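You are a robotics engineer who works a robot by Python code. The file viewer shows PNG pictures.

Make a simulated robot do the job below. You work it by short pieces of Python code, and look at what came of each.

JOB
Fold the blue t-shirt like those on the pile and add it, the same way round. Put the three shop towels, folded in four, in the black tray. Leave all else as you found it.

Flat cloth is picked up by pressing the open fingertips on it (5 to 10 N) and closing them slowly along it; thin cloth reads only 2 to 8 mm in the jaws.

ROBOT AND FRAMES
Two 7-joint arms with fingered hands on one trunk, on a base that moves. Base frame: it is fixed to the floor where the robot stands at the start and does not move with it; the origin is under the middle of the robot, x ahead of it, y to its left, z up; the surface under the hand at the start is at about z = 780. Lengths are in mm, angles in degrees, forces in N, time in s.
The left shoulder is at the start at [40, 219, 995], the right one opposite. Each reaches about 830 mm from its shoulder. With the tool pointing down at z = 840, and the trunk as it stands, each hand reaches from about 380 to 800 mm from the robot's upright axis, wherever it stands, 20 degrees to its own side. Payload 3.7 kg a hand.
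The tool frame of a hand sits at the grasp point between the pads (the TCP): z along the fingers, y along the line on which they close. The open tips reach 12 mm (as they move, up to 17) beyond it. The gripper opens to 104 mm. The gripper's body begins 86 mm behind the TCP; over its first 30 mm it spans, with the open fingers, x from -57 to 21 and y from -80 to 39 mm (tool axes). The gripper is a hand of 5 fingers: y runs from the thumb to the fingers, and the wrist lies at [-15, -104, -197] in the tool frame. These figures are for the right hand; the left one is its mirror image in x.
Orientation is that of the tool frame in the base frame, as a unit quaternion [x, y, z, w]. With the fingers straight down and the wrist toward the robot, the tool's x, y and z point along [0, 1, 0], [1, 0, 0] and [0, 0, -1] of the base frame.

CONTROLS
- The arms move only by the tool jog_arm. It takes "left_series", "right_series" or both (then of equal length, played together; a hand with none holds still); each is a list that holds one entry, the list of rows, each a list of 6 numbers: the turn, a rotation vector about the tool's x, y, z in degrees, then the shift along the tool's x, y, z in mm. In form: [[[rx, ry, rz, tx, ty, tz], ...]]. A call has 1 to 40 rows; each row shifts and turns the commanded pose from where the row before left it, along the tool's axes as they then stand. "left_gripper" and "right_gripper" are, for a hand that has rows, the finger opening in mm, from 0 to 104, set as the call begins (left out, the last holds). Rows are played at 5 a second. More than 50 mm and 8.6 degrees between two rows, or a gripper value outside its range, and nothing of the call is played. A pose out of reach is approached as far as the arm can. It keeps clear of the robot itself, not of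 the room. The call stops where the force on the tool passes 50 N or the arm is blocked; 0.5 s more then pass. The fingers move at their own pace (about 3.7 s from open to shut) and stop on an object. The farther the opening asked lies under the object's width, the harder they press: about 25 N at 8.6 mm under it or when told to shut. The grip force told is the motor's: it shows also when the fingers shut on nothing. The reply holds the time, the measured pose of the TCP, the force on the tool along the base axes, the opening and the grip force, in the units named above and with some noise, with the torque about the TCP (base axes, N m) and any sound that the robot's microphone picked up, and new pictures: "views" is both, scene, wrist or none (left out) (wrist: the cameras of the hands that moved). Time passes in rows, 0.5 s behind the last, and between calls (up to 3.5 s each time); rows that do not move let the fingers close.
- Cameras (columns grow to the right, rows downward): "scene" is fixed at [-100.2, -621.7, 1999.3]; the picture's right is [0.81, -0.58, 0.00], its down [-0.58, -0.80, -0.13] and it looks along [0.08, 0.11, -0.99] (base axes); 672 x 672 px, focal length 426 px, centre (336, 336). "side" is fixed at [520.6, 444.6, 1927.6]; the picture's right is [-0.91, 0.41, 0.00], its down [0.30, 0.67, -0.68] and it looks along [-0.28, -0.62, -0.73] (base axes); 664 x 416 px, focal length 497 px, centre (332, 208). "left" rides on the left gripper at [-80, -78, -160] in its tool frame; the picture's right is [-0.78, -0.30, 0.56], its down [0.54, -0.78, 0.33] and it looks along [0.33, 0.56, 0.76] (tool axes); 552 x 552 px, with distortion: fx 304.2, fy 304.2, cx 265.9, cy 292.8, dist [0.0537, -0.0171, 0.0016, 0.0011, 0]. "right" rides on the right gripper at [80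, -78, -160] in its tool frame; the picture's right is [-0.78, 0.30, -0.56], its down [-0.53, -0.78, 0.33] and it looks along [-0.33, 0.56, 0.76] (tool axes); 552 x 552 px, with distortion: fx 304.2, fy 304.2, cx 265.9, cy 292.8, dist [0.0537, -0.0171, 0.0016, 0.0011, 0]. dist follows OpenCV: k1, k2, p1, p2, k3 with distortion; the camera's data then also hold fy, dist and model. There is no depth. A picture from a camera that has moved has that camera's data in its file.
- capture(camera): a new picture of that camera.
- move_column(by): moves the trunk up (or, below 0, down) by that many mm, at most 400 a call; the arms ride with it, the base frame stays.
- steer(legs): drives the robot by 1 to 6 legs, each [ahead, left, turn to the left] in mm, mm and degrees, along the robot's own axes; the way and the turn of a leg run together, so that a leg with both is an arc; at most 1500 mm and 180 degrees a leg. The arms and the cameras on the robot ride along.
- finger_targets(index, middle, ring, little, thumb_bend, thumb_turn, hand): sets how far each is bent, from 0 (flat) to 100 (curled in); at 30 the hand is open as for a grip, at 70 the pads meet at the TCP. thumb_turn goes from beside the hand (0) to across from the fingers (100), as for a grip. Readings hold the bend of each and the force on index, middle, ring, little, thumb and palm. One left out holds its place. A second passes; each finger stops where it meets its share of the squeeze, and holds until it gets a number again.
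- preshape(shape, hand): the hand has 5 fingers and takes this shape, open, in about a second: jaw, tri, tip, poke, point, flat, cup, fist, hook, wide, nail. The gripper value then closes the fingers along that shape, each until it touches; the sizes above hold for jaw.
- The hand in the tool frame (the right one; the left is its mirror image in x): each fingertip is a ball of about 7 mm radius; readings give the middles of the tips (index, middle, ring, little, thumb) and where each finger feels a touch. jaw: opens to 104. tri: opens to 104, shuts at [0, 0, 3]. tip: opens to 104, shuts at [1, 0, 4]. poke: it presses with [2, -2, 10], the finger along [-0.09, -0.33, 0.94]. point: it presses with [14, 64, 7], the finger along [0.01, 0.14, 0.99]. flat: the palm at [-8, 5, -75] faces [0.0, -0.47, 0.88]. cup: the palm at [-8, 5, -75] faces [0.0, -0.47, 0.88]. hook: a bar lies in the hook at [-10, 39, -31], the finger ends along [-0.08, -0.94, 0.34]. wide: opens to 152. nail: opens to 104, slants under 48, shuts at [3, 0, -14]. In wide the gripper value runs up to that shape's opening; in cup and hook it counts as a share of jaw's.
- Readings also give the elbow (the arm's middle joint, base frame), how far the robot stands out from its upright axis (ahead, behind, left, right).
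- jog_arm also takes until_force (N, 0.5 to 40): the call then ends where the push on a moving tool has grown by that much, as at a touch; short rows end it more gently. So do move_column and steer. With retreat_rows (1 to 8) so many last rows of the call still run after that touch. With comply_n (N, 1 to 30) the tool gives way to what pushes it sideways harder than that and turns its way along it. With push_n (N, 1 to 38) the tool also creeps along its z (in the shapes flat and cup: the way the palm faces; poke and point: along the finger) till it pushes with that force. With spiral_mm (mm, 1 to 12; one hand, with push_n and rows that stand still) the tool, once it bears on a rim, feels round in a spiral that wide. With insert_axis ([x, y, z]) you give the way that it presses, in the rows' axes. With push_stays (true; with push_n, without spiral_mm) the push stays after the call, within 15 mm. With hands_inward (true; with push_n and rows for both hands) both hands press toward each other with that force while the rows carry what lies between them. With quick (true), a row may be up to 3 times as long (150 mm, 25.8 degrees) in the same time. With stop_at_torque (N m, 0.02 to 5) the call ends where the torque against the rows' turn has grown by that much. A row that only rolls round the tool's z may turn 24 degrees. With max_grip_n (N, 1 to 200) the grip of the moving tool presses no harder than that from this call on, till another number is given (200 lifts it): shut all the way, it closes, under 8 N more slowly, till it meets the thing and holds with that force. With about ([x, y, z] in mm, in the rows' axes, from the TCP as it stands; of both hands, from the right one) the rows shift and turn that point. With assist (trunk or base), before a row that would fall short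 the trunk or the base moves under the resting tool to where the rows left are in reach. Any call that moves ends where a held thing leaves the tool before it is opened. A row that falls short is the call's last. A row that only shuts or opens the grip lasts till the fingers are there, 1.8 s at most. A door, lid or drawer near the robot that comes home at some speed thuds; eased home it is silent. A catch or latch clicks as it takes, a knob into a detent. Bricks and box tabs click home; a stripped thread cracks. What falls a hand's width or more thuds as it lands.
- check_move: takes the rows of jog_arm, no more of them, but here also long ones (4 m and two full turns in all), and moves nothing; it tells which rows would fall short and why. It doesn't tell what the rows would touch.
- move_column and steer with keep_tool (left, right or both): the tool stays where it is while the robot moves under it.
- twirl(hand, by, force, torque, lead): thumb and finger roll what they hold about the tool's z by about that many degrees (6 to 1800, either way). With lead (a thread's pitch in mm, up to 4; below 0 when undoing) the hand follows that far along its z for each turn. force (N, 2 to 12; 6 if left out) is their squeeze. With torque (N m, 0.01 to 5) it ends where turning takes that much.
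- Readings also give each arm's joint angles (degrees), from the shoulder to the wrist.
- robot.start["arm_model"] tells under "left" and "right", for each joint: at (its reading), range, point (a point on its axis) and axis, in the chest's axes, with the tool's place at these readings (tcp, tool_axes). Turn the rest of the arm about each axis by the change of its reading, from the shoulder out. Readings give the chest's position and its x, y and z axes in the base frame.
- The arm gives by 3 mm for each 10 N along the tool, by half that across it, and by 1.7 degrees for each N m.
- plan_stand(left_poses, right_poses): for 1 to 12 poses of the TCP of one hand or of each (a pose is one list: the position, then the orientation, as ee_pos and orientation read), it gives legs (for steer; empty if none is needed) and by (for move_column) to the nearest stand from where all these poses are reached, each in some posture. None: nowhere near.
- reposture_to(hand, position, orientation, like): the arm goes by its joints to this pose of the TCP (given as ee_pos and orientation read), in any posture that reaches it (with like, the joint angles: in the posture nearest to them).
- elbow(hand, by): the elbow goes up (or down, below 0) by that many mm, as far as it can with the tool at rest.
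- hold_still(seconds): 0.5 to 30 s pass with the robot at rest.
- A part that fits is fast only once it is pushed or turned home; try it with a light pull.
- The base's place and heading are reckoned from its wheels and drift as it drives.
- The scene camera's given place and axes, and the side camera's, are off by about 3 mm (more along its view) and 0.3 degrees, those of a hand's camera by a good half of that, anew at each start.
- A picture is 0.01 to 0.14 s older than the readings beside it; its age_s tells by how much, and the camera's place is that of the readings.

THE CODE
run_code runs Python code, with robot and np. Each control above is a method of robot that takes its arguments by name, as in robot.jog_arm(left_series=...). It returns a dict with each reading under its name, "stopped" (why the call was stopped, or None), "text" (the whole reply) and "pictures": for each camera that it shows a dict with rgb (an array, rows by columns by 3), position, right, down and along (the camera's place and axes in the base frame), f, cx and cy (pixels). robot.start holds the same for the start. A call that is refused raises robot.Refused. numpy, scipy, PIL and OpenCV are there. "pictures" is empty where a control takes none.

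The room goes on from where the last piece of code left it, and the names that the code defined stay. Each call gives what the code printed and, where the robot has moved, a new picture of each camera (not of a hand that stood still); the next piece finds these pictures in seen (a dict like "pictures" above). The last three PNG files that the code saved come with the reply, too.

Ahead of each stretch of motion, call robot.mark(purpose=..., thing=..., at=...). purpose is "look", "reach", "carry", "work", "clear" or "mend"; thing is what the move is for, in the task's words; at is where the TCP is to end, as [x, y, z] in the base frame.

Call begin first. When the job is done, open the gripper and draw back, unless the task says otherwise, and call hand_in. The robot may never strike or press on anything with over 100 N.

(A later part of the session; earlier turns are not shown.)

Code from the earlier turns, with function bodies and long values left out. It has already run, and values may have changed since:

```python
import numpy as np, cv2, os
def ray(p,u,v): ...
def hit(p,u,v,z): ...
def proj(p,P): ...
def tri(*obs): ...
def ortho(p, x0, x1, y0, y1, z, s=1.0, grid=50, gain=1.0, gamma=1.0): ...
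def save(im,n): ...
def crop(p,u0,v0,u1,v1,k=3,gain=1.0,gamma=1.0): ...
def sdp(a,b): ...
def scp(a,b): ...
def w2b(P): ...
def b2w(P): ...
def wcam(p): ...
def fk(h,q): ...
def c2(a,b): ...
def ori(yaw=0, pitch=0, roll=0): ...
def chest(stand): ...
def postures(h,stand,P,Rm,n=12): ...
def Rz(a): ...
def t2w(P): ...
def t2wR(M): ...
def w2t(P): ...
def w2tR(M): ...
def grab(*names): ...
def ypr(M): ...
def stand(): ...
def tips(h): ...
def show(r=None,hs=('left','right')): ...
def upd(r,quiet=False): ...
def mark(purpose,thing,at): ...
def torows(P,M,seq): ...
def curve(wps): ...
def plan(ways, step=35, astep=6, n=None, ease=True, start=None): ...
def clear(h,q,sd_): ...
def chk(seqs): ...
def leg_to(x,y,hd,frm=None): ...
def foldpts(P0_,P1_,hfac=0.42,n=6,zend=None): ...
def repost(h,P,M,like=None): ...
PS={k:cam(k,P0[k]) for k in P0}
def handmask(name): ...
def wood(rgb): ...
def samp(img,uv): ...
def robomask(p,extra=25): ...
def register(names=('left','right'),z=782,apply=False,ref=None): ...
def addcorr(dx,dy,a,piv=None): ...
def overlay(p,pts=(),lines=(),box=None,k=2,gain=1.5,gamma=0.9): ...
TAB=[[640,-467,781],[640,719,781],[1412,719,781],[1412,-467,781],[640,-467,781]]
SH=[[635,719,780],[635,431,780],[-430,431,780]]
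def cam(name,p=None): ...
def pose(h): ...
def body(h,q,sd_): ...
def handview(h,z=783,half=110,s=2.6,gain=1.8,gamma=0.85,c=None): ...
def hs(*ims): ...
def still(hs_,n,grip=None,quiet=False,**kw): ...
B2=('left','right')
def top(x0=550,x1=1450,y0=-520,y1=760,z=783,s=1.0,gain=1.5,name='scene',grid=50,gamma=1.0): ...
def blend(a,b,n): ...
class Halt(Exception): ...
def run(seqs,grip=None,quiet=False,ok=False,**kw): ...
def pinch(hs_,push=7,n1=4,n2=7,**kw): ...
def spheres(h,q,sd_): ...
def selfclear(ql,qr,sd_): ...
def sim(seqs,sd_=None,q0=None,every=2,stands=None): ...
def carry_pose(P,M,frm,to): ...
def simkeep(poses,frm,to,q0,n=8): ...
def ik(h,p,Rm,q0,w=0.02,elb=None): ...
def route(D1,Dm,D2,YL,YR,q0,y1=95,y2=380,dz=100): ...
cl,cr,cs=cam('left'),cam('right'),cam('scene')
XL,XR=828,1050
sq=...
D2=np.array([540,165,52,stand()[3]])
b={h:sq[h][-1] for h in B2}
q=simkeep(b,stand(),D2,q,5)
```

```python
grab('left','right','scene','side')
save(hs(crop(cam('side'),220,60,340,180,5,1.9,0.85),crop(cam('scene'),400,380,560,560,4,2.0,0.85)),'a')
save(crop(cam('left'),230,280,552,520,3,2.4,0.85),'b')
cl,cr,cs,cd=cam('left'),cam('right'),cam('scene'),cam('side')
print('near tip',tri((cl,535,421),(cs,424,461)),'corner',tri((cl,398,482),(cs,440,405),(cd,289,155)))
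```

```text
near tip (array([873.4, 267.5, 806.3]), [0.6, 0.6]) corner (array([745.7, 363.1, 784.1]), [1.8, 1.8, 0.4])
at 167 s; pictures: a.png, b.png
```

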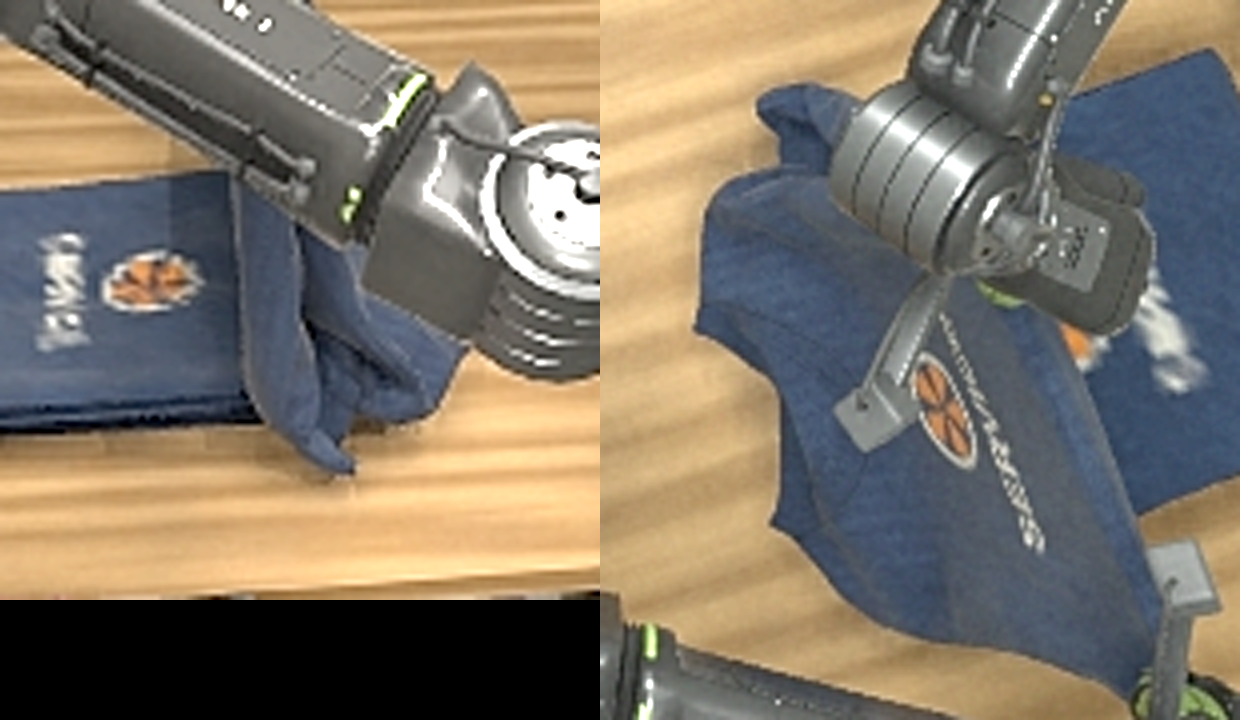

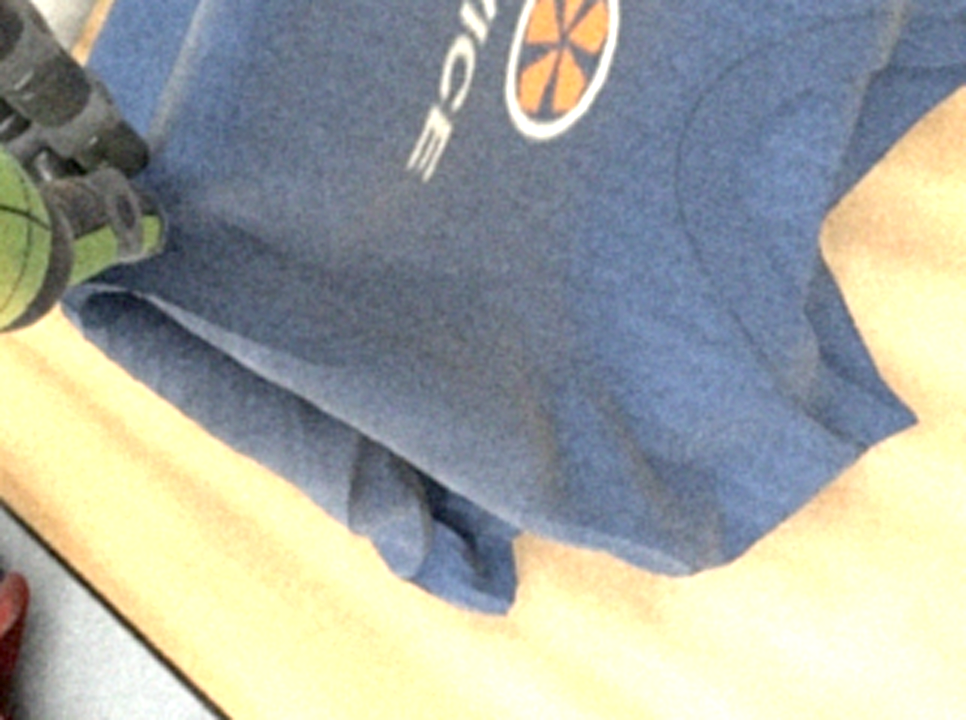

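```python
mark('mend','blue t-shirt',[850,330,1190])
sq=plan({'left':[([XL+12,360,1145],ori(50,3)),([XL+25,330,1190],ori(50,3))],'right':[([XR+12,358,1144],ori(56,3)),([XR+25,328,1189],ori(56,3))]},step=20);q=sim(sq);chk(sq)
run(sq)
grab('left','right','scene','side')
save(hs(crop(cam('side'),220,30,340,180,5,1.9,0.85),crop(cam('scene'),400,400,580,620,3,2.0,0.85)),'a')
save(crop(cam('left'),230,280,552,520,3,2.4,0.85),'b')
```

```text
sim left 9 rows (145, 'elb-Lwall', 0) ikerr 0.0 q [124, 21, -101, 100, 82, -92, 98] elb [ 558.  456. 1388.]
sim right 9 rows (265, 'sh-Rwall', 0) ikerr 0.1 q [105, 3, -86, 29, 94, -65, -1] elb [ 852.   13. 1303.]
   self (57, 'Lcam-Rfore', 8)
check: every row is in reach
t 169.2 stand [ 446.3   39.4   27.8 1220. ] out [750.0, 300.0, 380.0, 300.0] 
left [ 853.4  329.3 1189.9] ypr [50.   2.8  0.1] F [ 1.2 -0.  -0.7] w 0.0 g 25.0 ff [0.1, 0.0, 0.0, 0.0, 0.0, 0.1] elb [ 560.  458. 1382.] q [123, 22, -99, 102, 81, -95, 98]
right [1075.2  327.4 1189. ] ypr [55.8  3.   0. ] F [-1.9  0.1 -0.9] w 0.0 g 25.4 ff [0.0, 0.0, 0.0, 0.0, 0.0, 0.0] elb [ 860.    6. 1291.] q [102, 4, -75, 34, 82, -69, 2]
at 170 s; pictures: scene, right, left, side, a.png, b.png
```

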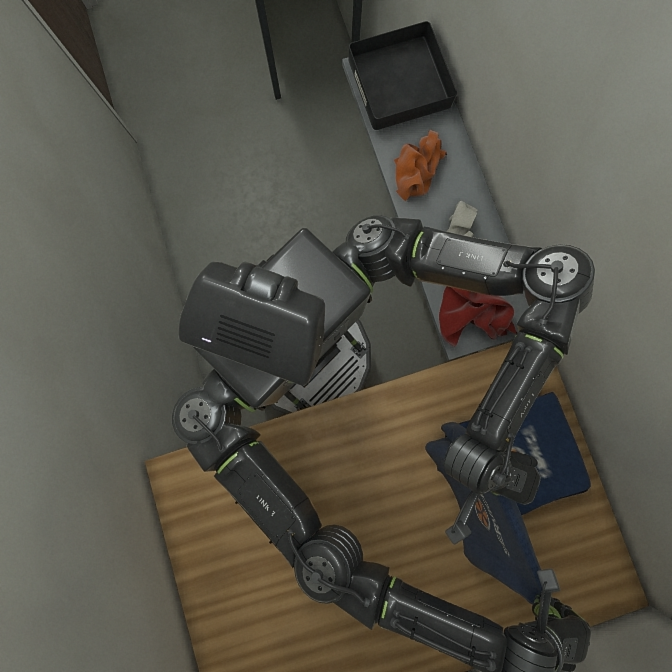

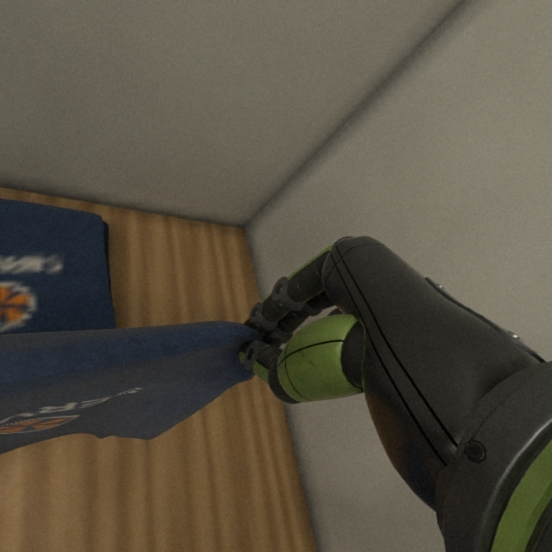

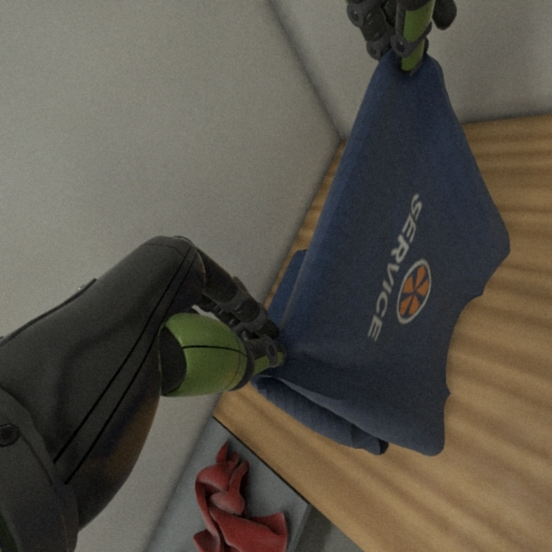

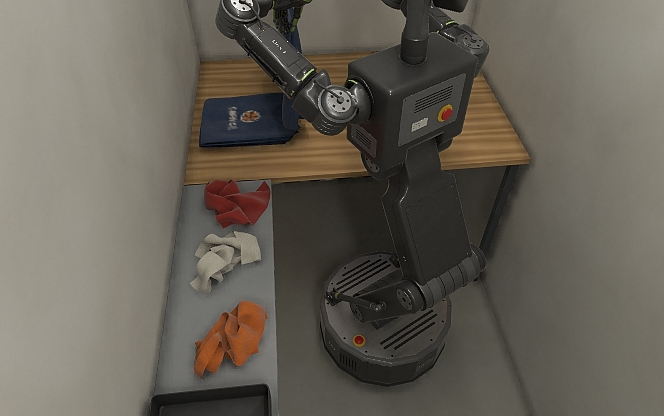

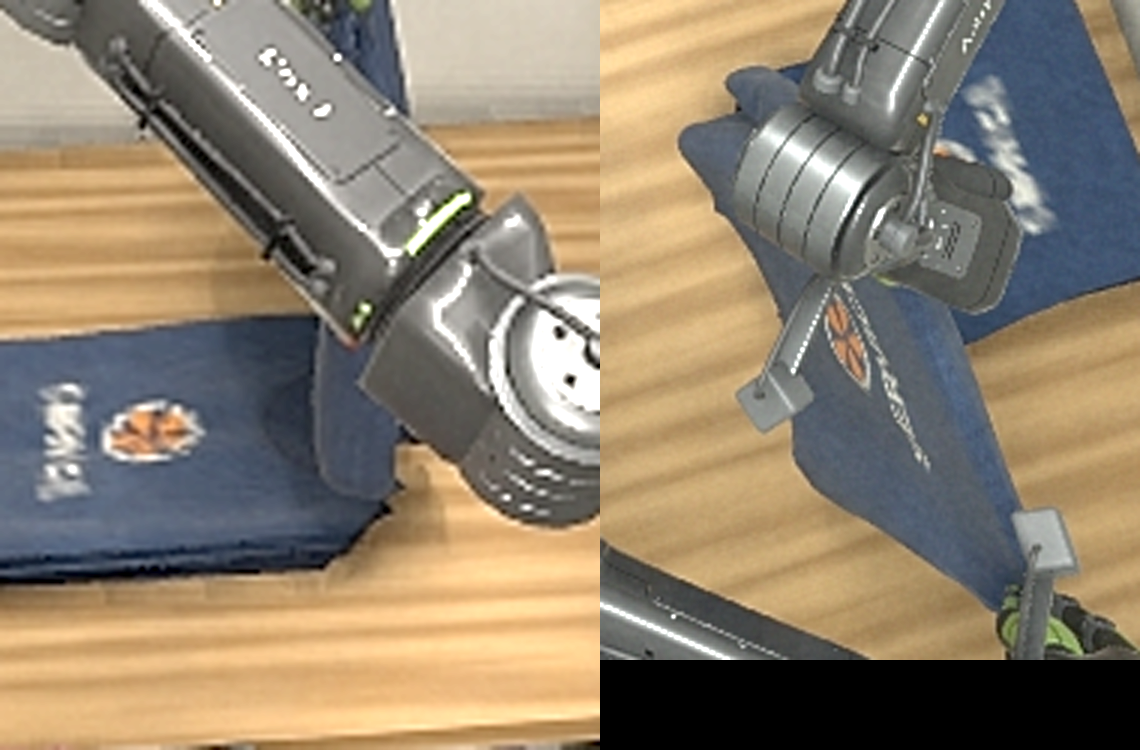

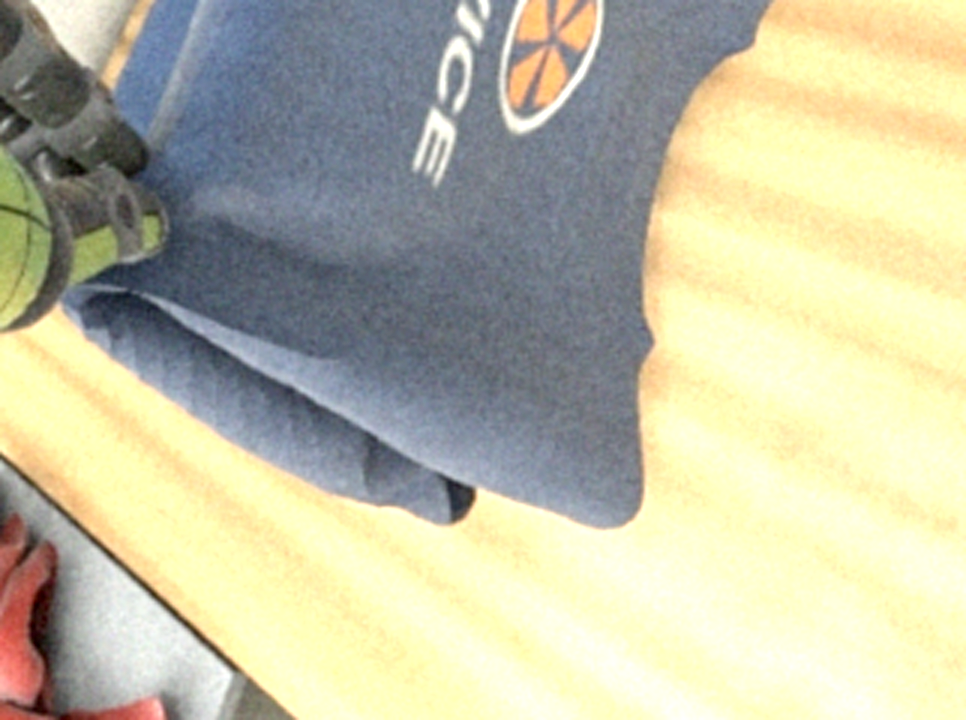

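```python
cl,cr,cs,cd=cam('left'),cam('right'),cam('scene'),cam('side')
print('hem corner',tri((cl,381,454),(cs,400+140/3,400+70/3)))
print('hem corner2',tri((cl,352,448),(cs,400+165/3,400+68/3),(cd,220+360/5,30+498/5)))
print('shoulder near',tri((cl,437,455),(cs,400+80/3,400+135/3)))
print('tip near',tri((cl,447.5,394),(cs,400+115/3,400+211/3)))
print('shoulder far',tri((cl,510,251),(cr,148,439),(cs,400+205/3,400+478/3)))
print('logo',tri((cl,414,291),(cs,400+248/3,400+345/3)))
register(('left','right'))
save(hs(overlay(cl,[],[TAB,SH],k=1),overlay(cr,[[942,498,818]],[TAB,SH],k=1)),'a')
```

```text
hem corner (array([784.7, 336.1, 883.9]), [7.1, 7.1])
hem corner2 (array([777.6, 358.6, 880. ]), [10.5, 14.7, 15.2])
shoulder near (array([819.3, 273. , 895.4]), [1.5, 1.5])
tip near (array([890.6, 284.4, 879. ]), [0.2, 0.2])
shoulder far (array([1092. ,  277.7,  902.3]), [7.6, 6.4, 11.8])
logo (array([ 965.7,  316.3, 1037.9]), [3.9, 3.9])
left dx,dy,deg [5.   2.59 0.32] cost 0.0287 -> 0.0084 shift at hand [ 3.4  4.8 -0. ]
right dx,dy,deg [-47.85  -8.31   1.46] cost 0.2114 -> 0.0455 shift at hand [-55.4   7.7   0. ]
both dx,dy,deg [14.   -7.99  1.86] cost 0.2401 -> 0.1432 shift at hand [4.3 8.7 0. ]
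at 170 s; pictures: a.png
```

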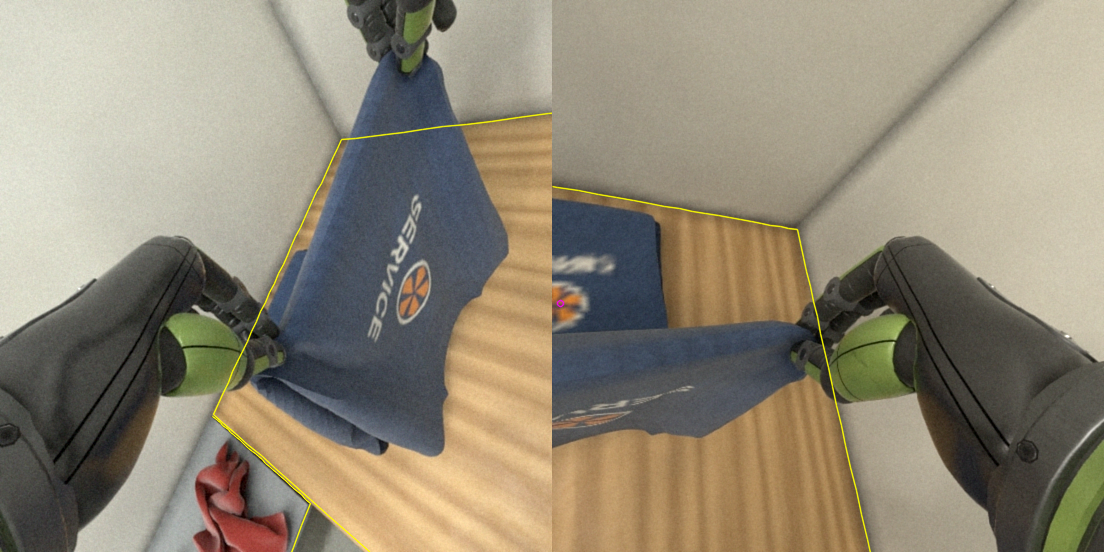

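```python
D2=np.array([535,130,50,stand()[3]])
q=simkeep({h:pose(h) for h in B2},stand(),D2,None,5)
r=upd(robot.steer(legs=[leg_to(*D2[:3])],keep_tool='both'))
assert not r['stopped']
W=[(886,358,1165),(888,366,1124),(834,388,1098)]
sq=plan({'left':[(w,ori(50,3)) for w in W],'right':[(np.array(w)+[222,-1,0],ori(56,3)) for w in W]},step=14);q=sim(sq);chk(sq)
run(sq)
grab('left','right','scene','side')
save(hs(crop(cam('side'),220,50,340,180,5,1.9,0.85),crop(cam('scene'),400,380,580,600,3,2.0,0.85)),'a')
save(crop(cam('left'),230,280,552,520,3,2.4,0.85),'b')
```

```text
sim left 5 rows (179, 'elb-Lwall', 4) ikerr 0.0 q [128, -3, -89, 102, 88, -91, 105] elb [ 578.  471. 1414.]
sim right 5 rows (268, 'lf-Fwall', 0) ikerr 0.0 q [101, 63, -73, 105, 78, -82, 37] elb [1038.  -34. 1258.]
   self (54, 'Lwr-head', 4)
t 174.4 stand [ 536.3  129.4   49.4 1219.9] out [550.0, 300.0, 270.0, 570.0] 
left [ 857.5  324.3 1189.9] ypr [49.3  3.1  0.3] F [ 1.4 -0.2 -0.5] w 0.0 g 24.9 ff [0.0, 0.1, 0.1, 0.1, 0.1, 0.1] elb [ 588.  475. 1410.] q [127, -2, -88, 104, 87, -94, 106]
right [1078.5  318.3 1189.4] ypr [55.1  2.8 -0.1] F [-1.6 -0.1 -0.9] w 0.0 g 25.2 ff [0.0, 0.0, 0.0, 0.1, 0.0, 0.0] elb [1037.  -43. 1265.] q [104, 63, -77, 106, 79, -82, 38]
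sim left 15 rows (115, 'elb-Lwall', 14) ikerr 0.0 q [112, 7, -94, 115, 71, -92, 109] elb [ 573.  539. 1335.]
sim right 15 rows (233, 'lf-Fwall', 6) ikerr 0.0 q [94, 55, -82, 106, 67, -71, 47] elb [1044.    6. 1238.]
   self (58, 'Lwr-head', 0)
check: every row is in reach
t 178.6 stand [ 536.2  129.4   49.3 1219.7] out [590.0, 300.0, 300.0, 540.0] 
left [ 833.8  388.4 1098.2] ypr [49.9  3.4 -0.4] F [ 1.8 -0.  -0.5] w 0.0 g 24.9 ff [0.0, 0.0, 0.1, 0.0, 0.0, 0.0] elb [ 568.  530. 1365.] q [118, 7, -99, 117, 74, -87, 112]
right [1055.4  386.9 1098.3] ypr [56.2  3.  -0.2] F [-1.6 -0.2 -0.6] w 0.0 g 24.3 ff [0.0, 0.1, 0.0, 0.0, 0.1, 0.0] elb [1045.    5. 1238.] q [94, 55, -82, 107, 66, -72, 48]
at 179 s; pictures: scene, right, left, side, a.png, b.png
```

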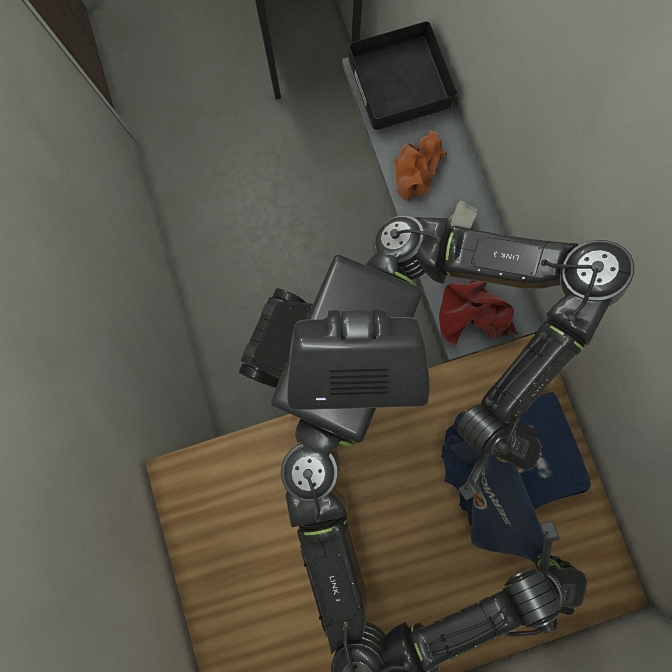

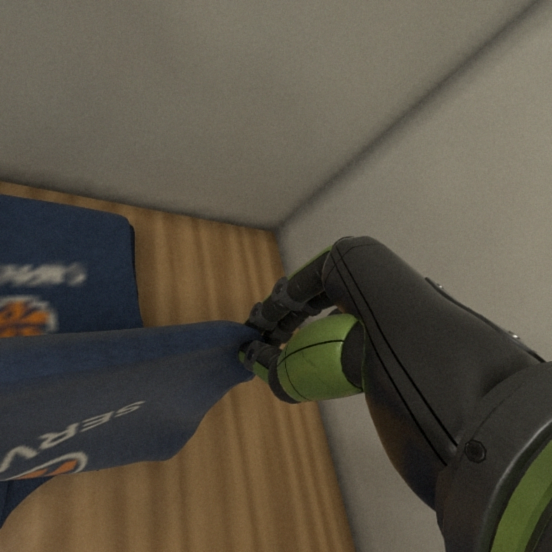

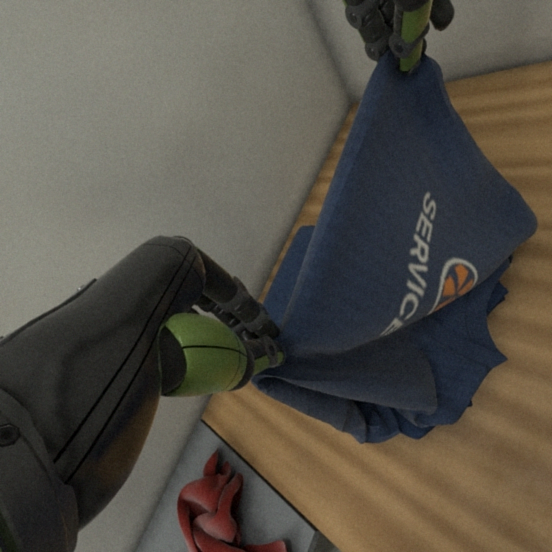

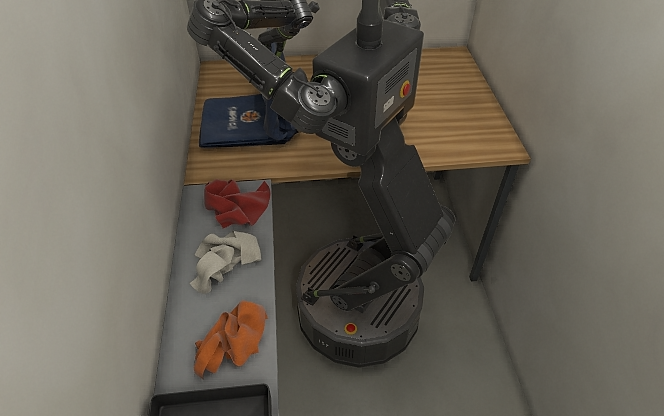

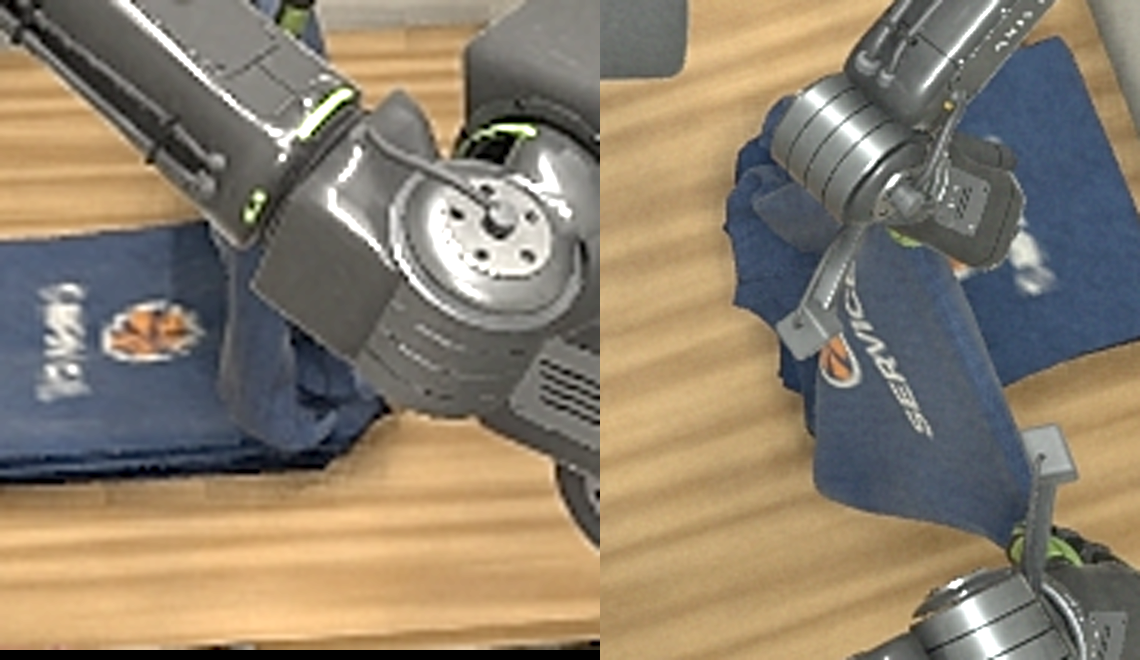

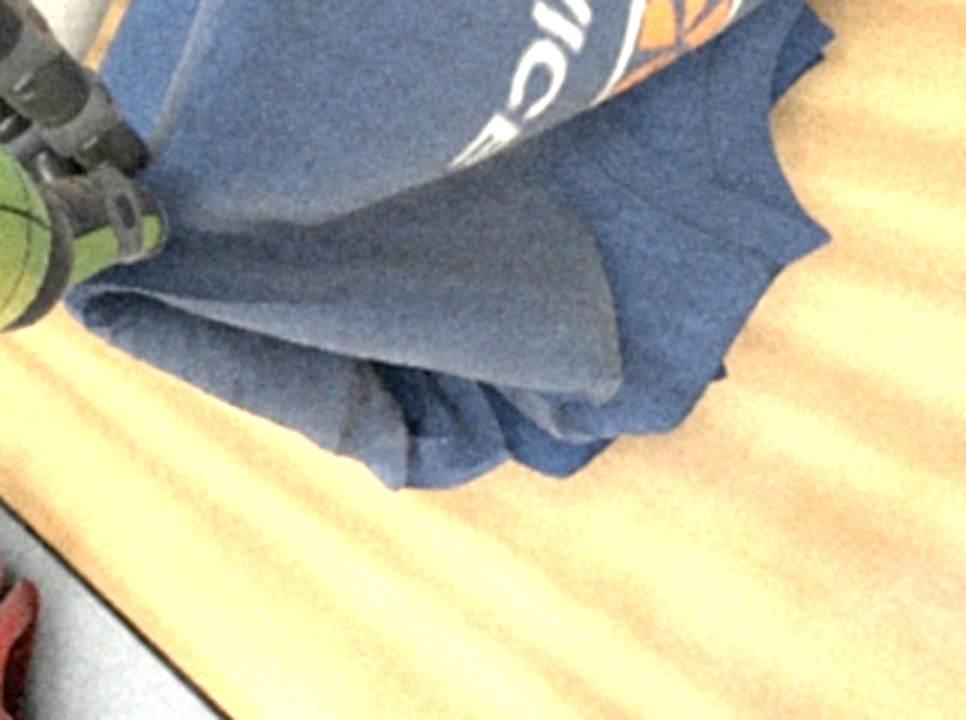

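```python
cl,cr,cs,cd=cam('left'),cam('right'),cam('scene'),cam('side')
def lb(a,b): return (230+a/3-.33,280+b/3-.33)
def sb(a,b): return (400+(a-600)/3-.33,380+b/3-.33)
print('tip near',tri((cl,*lb(830,240)),(cs,*sb(735,303))))
print('tip far',tri((cl,*lb(833,37)),(cs,*sb(783,385))))
print('shoulder near',tri((cl,*lb(680,432)),(cs,*sb(735,185))))
print('pile tip',tri((cl,*lb(724,378)),(cs,*sb(724,230))))
print('bulge far',tri((cl,537,225),(cr,170,458),(cs,*sb(818,490))))
print('hem',tri((cl,*lb(400,488)),(cd,220+255/5,50+435/5)))
```

```text
tip near (array([927.3, 297.1, 847.1]), [0.6, 0.6])
tip far (array([1019.4,  321.4,  801.5]), [0.9, 0.9])
shoulder near (array([841.6, 328.6, 821.2]), [8.1, 8.1])
pile tip (array([870.1, 312.8, 828.8]), [1.0, 1.0])
bulge far (array([1087.6,  313. ,  846.2]), [0.8, 7.1, 7.2])
hem (array([777.2, 410. , 839.1]), [10.5, 10.5])
at 179 s; pictures: none, as the robot has not moved
```

```python
W=[(855,360,1140),(868,322,1178)]
sq=plan({'left':[(w,ori(50,3)) for w in W],'right':[(np.array(w)+[222,-1,0],ori(56,3)) for w in W]},step=16);q=sim(sq);chk(sq)
run(sq)
grab('left','right','scene','side')
save(hs(crop(cam('side'),220,50,340,180,5,1.9,0.85),crop(cam('scene'),400,380,580,600,3,2.0,0.85)),'a')
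save(crop(cam('left'),230,200,552,520,3,2.4,0.85),'b')
```

```text
sim left 9 rows (121, 'elb-Lwall', 0) ikerr 0.0 q [125, -5, -90, 101, 86, -92, 106] elb [ 597.  468. 1401.]
sim right 9 rows (253, 'lf-Fwall', 8) ikerr 0.0 q [102, 64, -76, 104, 79, -79, 34] elb [1036.  -45. 1258.]
   self (58, 'Lwr-head', 8)
check: every row is in reach
t 182.2 stand [ 536.2  129.4   49.3 1219.8] out [560.0, 300.0, 270.0, 570.0] 
left [ 868.1  322.1 1178.1] ypr [49.8  2.9  0.4] F [ 1.1 -0.1 -0.4] w 0.0 g 25.1 ff [0.0, 0.0, 0.0, 0.1, 0.0, 0.0] elb [ 598.  471. 1402.] q [125, -4, -89, 102, 86, -93, 106]
right [1089.   321.6 1177.7] ypr [55.8  3.   0.2] F [-1.6 -0.3 -1.1] w 0.0 g 25.2 ff [0.0, 0.0, 0.1, 0.0, 0.1, 0.0] elb [1039.  -43. 1256.] q [101, 63, -75, 105, 78, -80, 36]
at 183 s; pictures: scene, right, left, side, a.png, b.png
```

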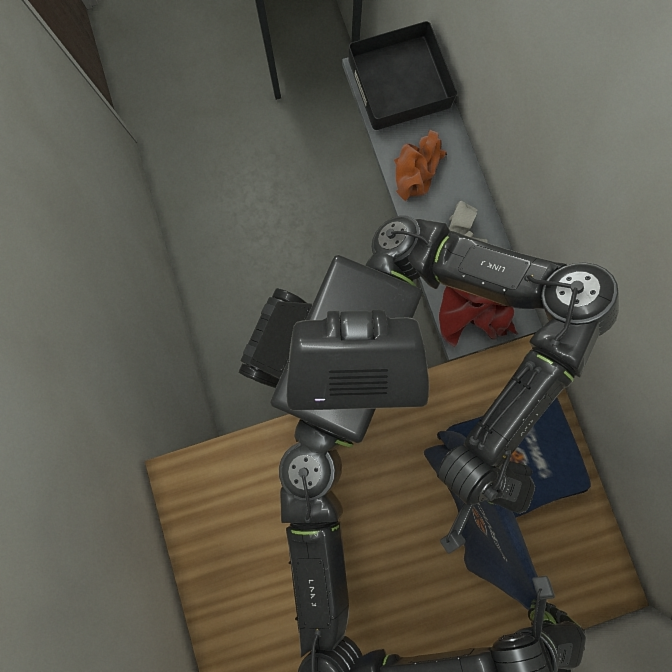

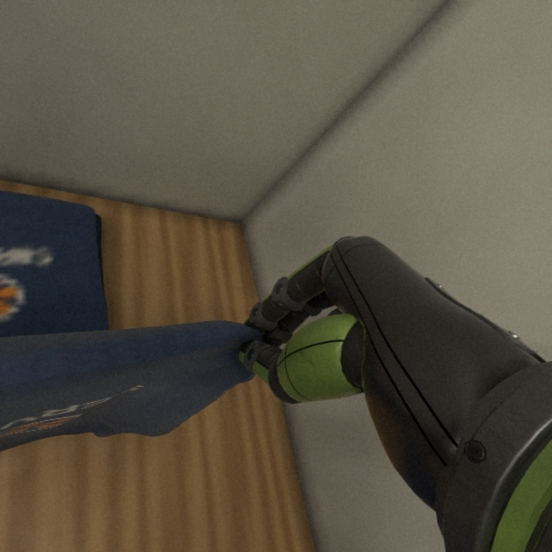

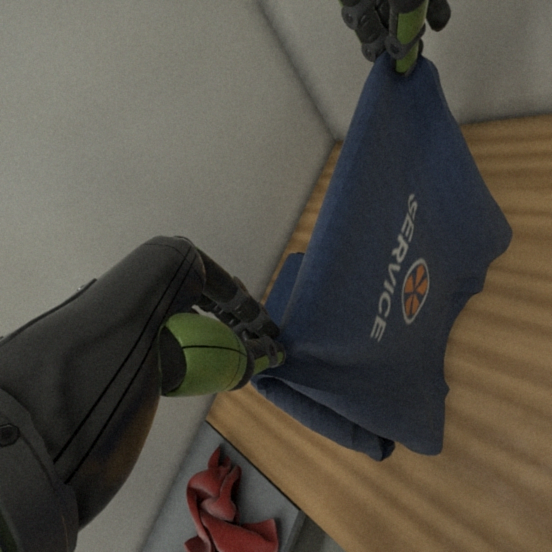

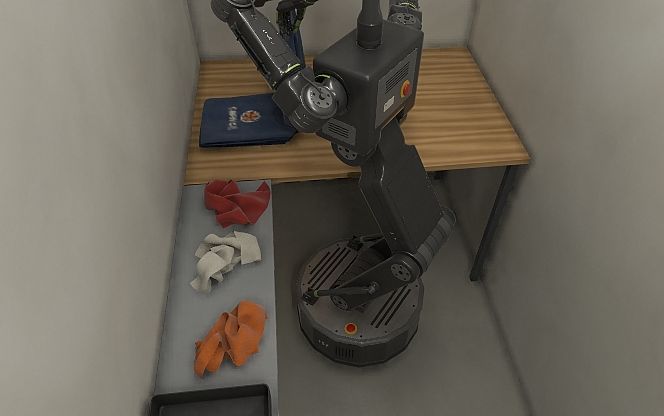

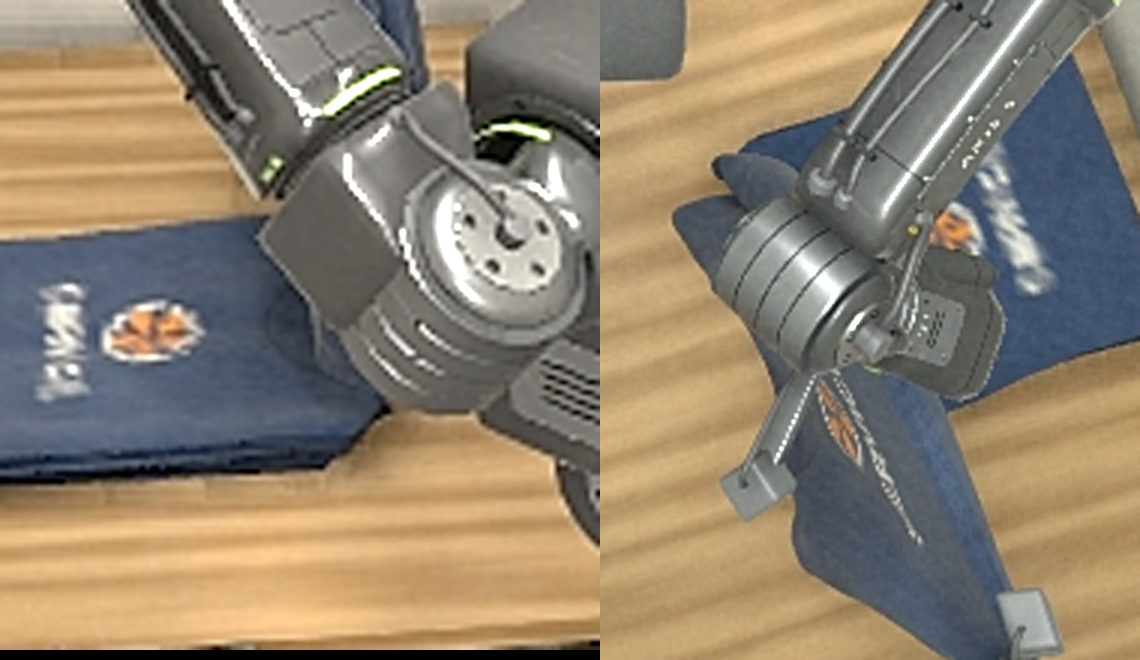

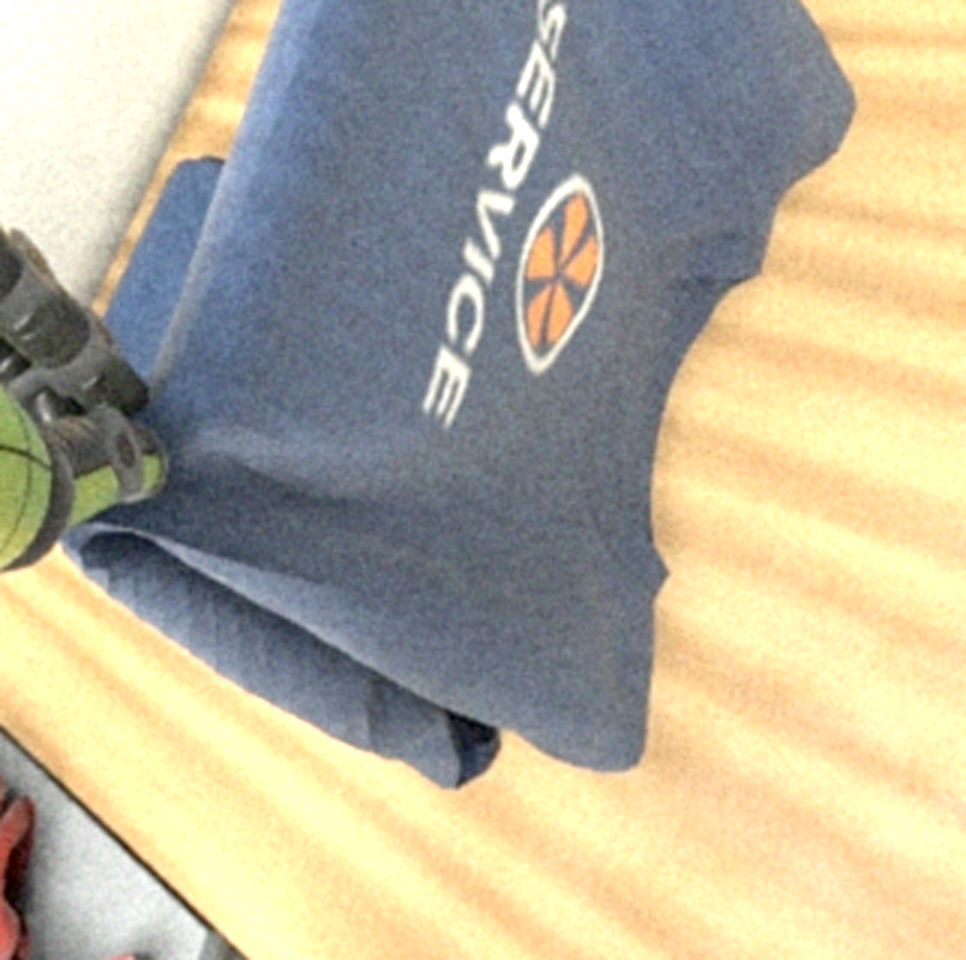

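```python
mark('carry','blue t-shirt',[950,648,845])
W=[(867,336,1136),(865,366,1108),(862,425,1058)]
sq=plan({'left':[(w,ori(50,3)) for w in W],'right':[(np.array(w)+[222,-1,0],ori(56,3)) for w in W]},step=16);q=sim(sq);chk(sq)
run(sq)
grab('left','right','scene','side')
save(hs(crop(cam('side'),220,50,340,180,5,1.9,0.85),crop(cam('scene'),400,380,580,600,3,2.0,0.85)),'a')
save(crop(cam('left'),230,200,552,520,3,2.4,0.85),'b')
```

```text
sim left 13 rows (102, 'elb-Lwall', 12) ikerr 0.0 q [102, 8, -96, 109, 61, -91, 103] elb [ 576.  557. 1284.]
sim right 13 rows (251, 'if-Lwall', 12) ikerr 0.0 q [88, 49, -83, 95, 63, -66, 43] elb [1044.   38. 1218.]
   self (60, 'Lwr-head', 0)
check: every row is in reach
t 186.7 stand [ 536.2  129.4   49.3 1221.1] out [630.0, 300.0, 310.0, 520.0] 
left [ 861.6  423.8 1057.9] ypr [50.3  3.1 -0.2] F [ 1.4 -0.1 -0.1] w 0.0 g 25.3 ff [0.0, 0.0, 0.0, 0.0, 0.0, 0.1] elb [ 574.  547. 1325.] q [110, 8, -103, 111, 66, -84, 108]
right [1083.9  423.7 1058.4] ypr [56.1  3.   0.3] F [-2.1 -0.1 -0.2] w 0.0 g 24.8 ff [0.1, 0.0, 0.1, 0.0, 0.0, 0.0] elb [1046.   36. 1222.] q [89, 49, -84, 96, 63, -66, 45]
at 187 s; pictures: scene, right, left, side, a.png, b.png
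```

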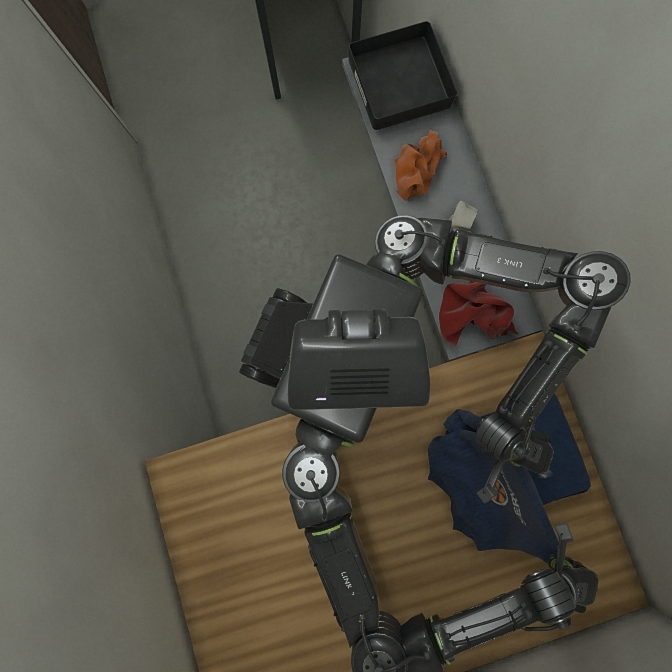

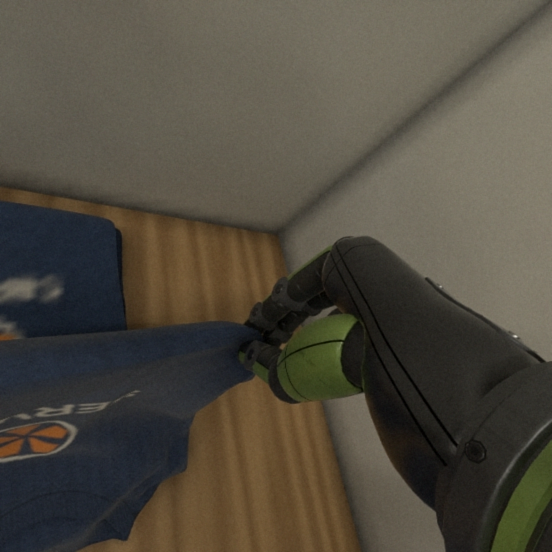

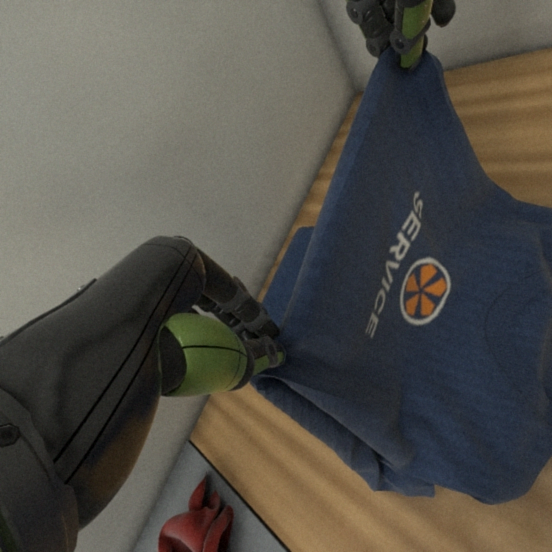

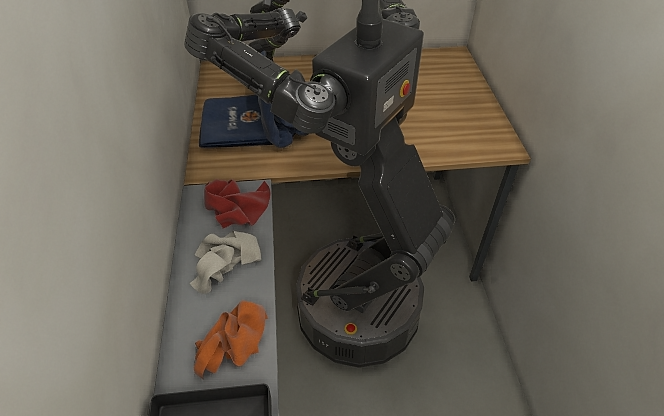

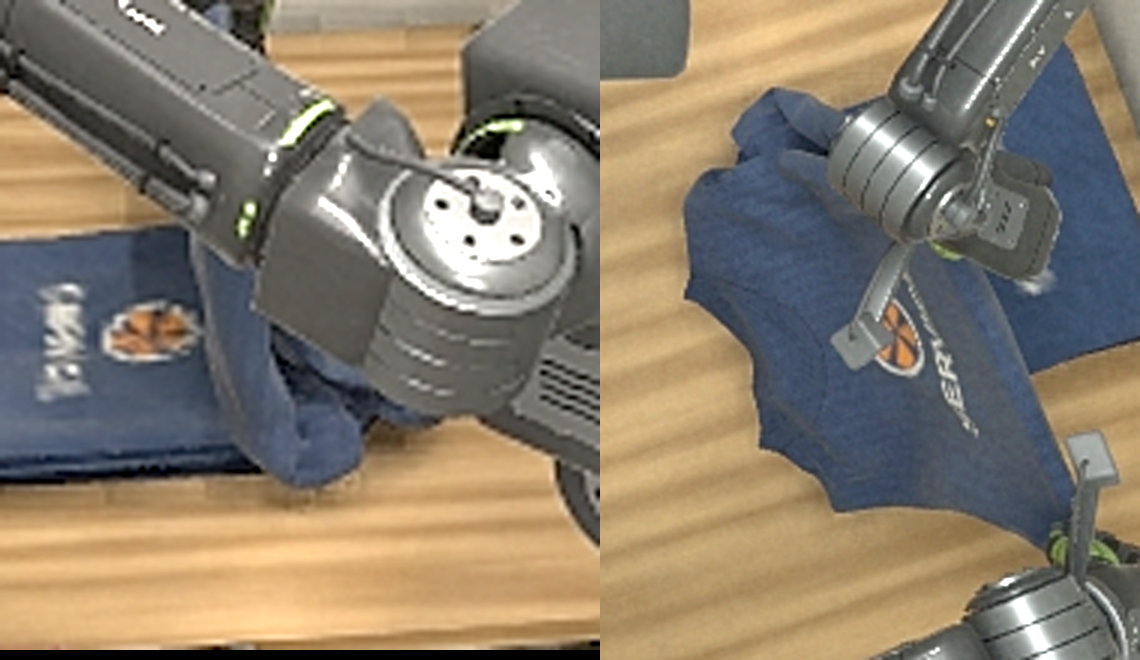

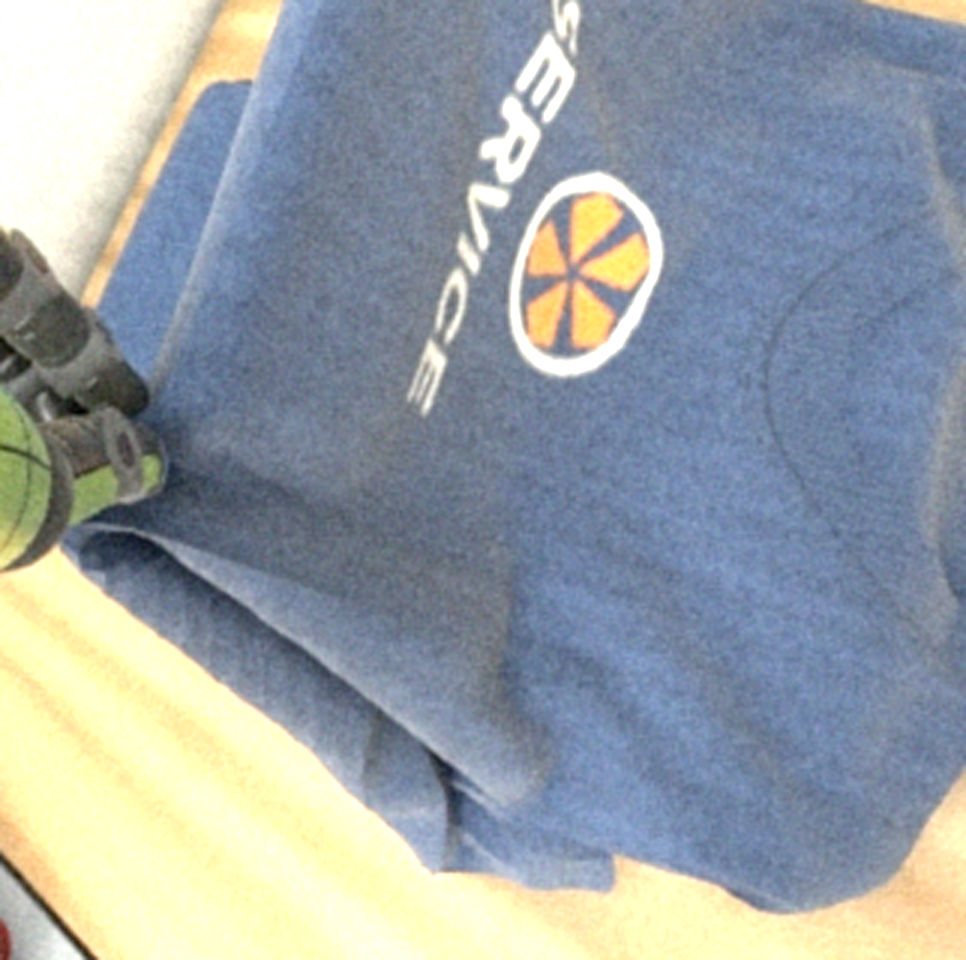

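```python
save(top(700,1200,200,740,z=825,s=1.8,gain=1.9),'a')
W=[(855,490,1003),(846,565,935)]
sq=plan({'left':[(w,ori(51,5)) for w in W],'right':[(np.array(w)+[222,0,0],ori(57,5)) for w in W]},step=18);q=sim(sq);chk(sq)
run(sq)
save(top(700,1200,200,740,z=825,s=1.8,gain=1.9),'b')
```

```text
sim left 14 rows (62, 'elb-Lwall', 12) ikerr 0.0 q [95, 22, -115, 102, 44, -67, 100] elb [ 515.  597. 1237.]
sim right 14 rows (111, 'if-Lwall', 13) ikerr 0.0 q [78, 22, -88, 62, 53, -49, 44] elb [ 997.  174. 1162.]
   self (73, 'Lpalm-Rcam', 8)
check: every row is in reach
t 190.6 stand [ 536.2  129.4   49.3 1220.3] out [730.0, 300.0, 390.0, 390.0] 
left [845.  565.9 934.9] ypr [50.7  4.7  0.2] F [ 2.2 -0.3  0. ] w 0.0 g 24.8 ff [0.1, 0.1, 0.0, 0.0, 0.0, 0.1] elb [ 518.  596. 1252.] q [98, 22, -118, 104, 45, -66, 102]
right [1067.7  565.9  934.8] ypr [57.2  5.  -0.1] F [-2.6 -0.6 -0.4] w 0.0 g 25.4 ff [0.0, 0.1, 0.0, 0.0, 0.0, 0.1] elb [1000.  171. 1162.] q [78, 23, -88, 64, 53, -50, 45]
at 191 s; pictures: scene, right, left, side, a.png, b.png
```

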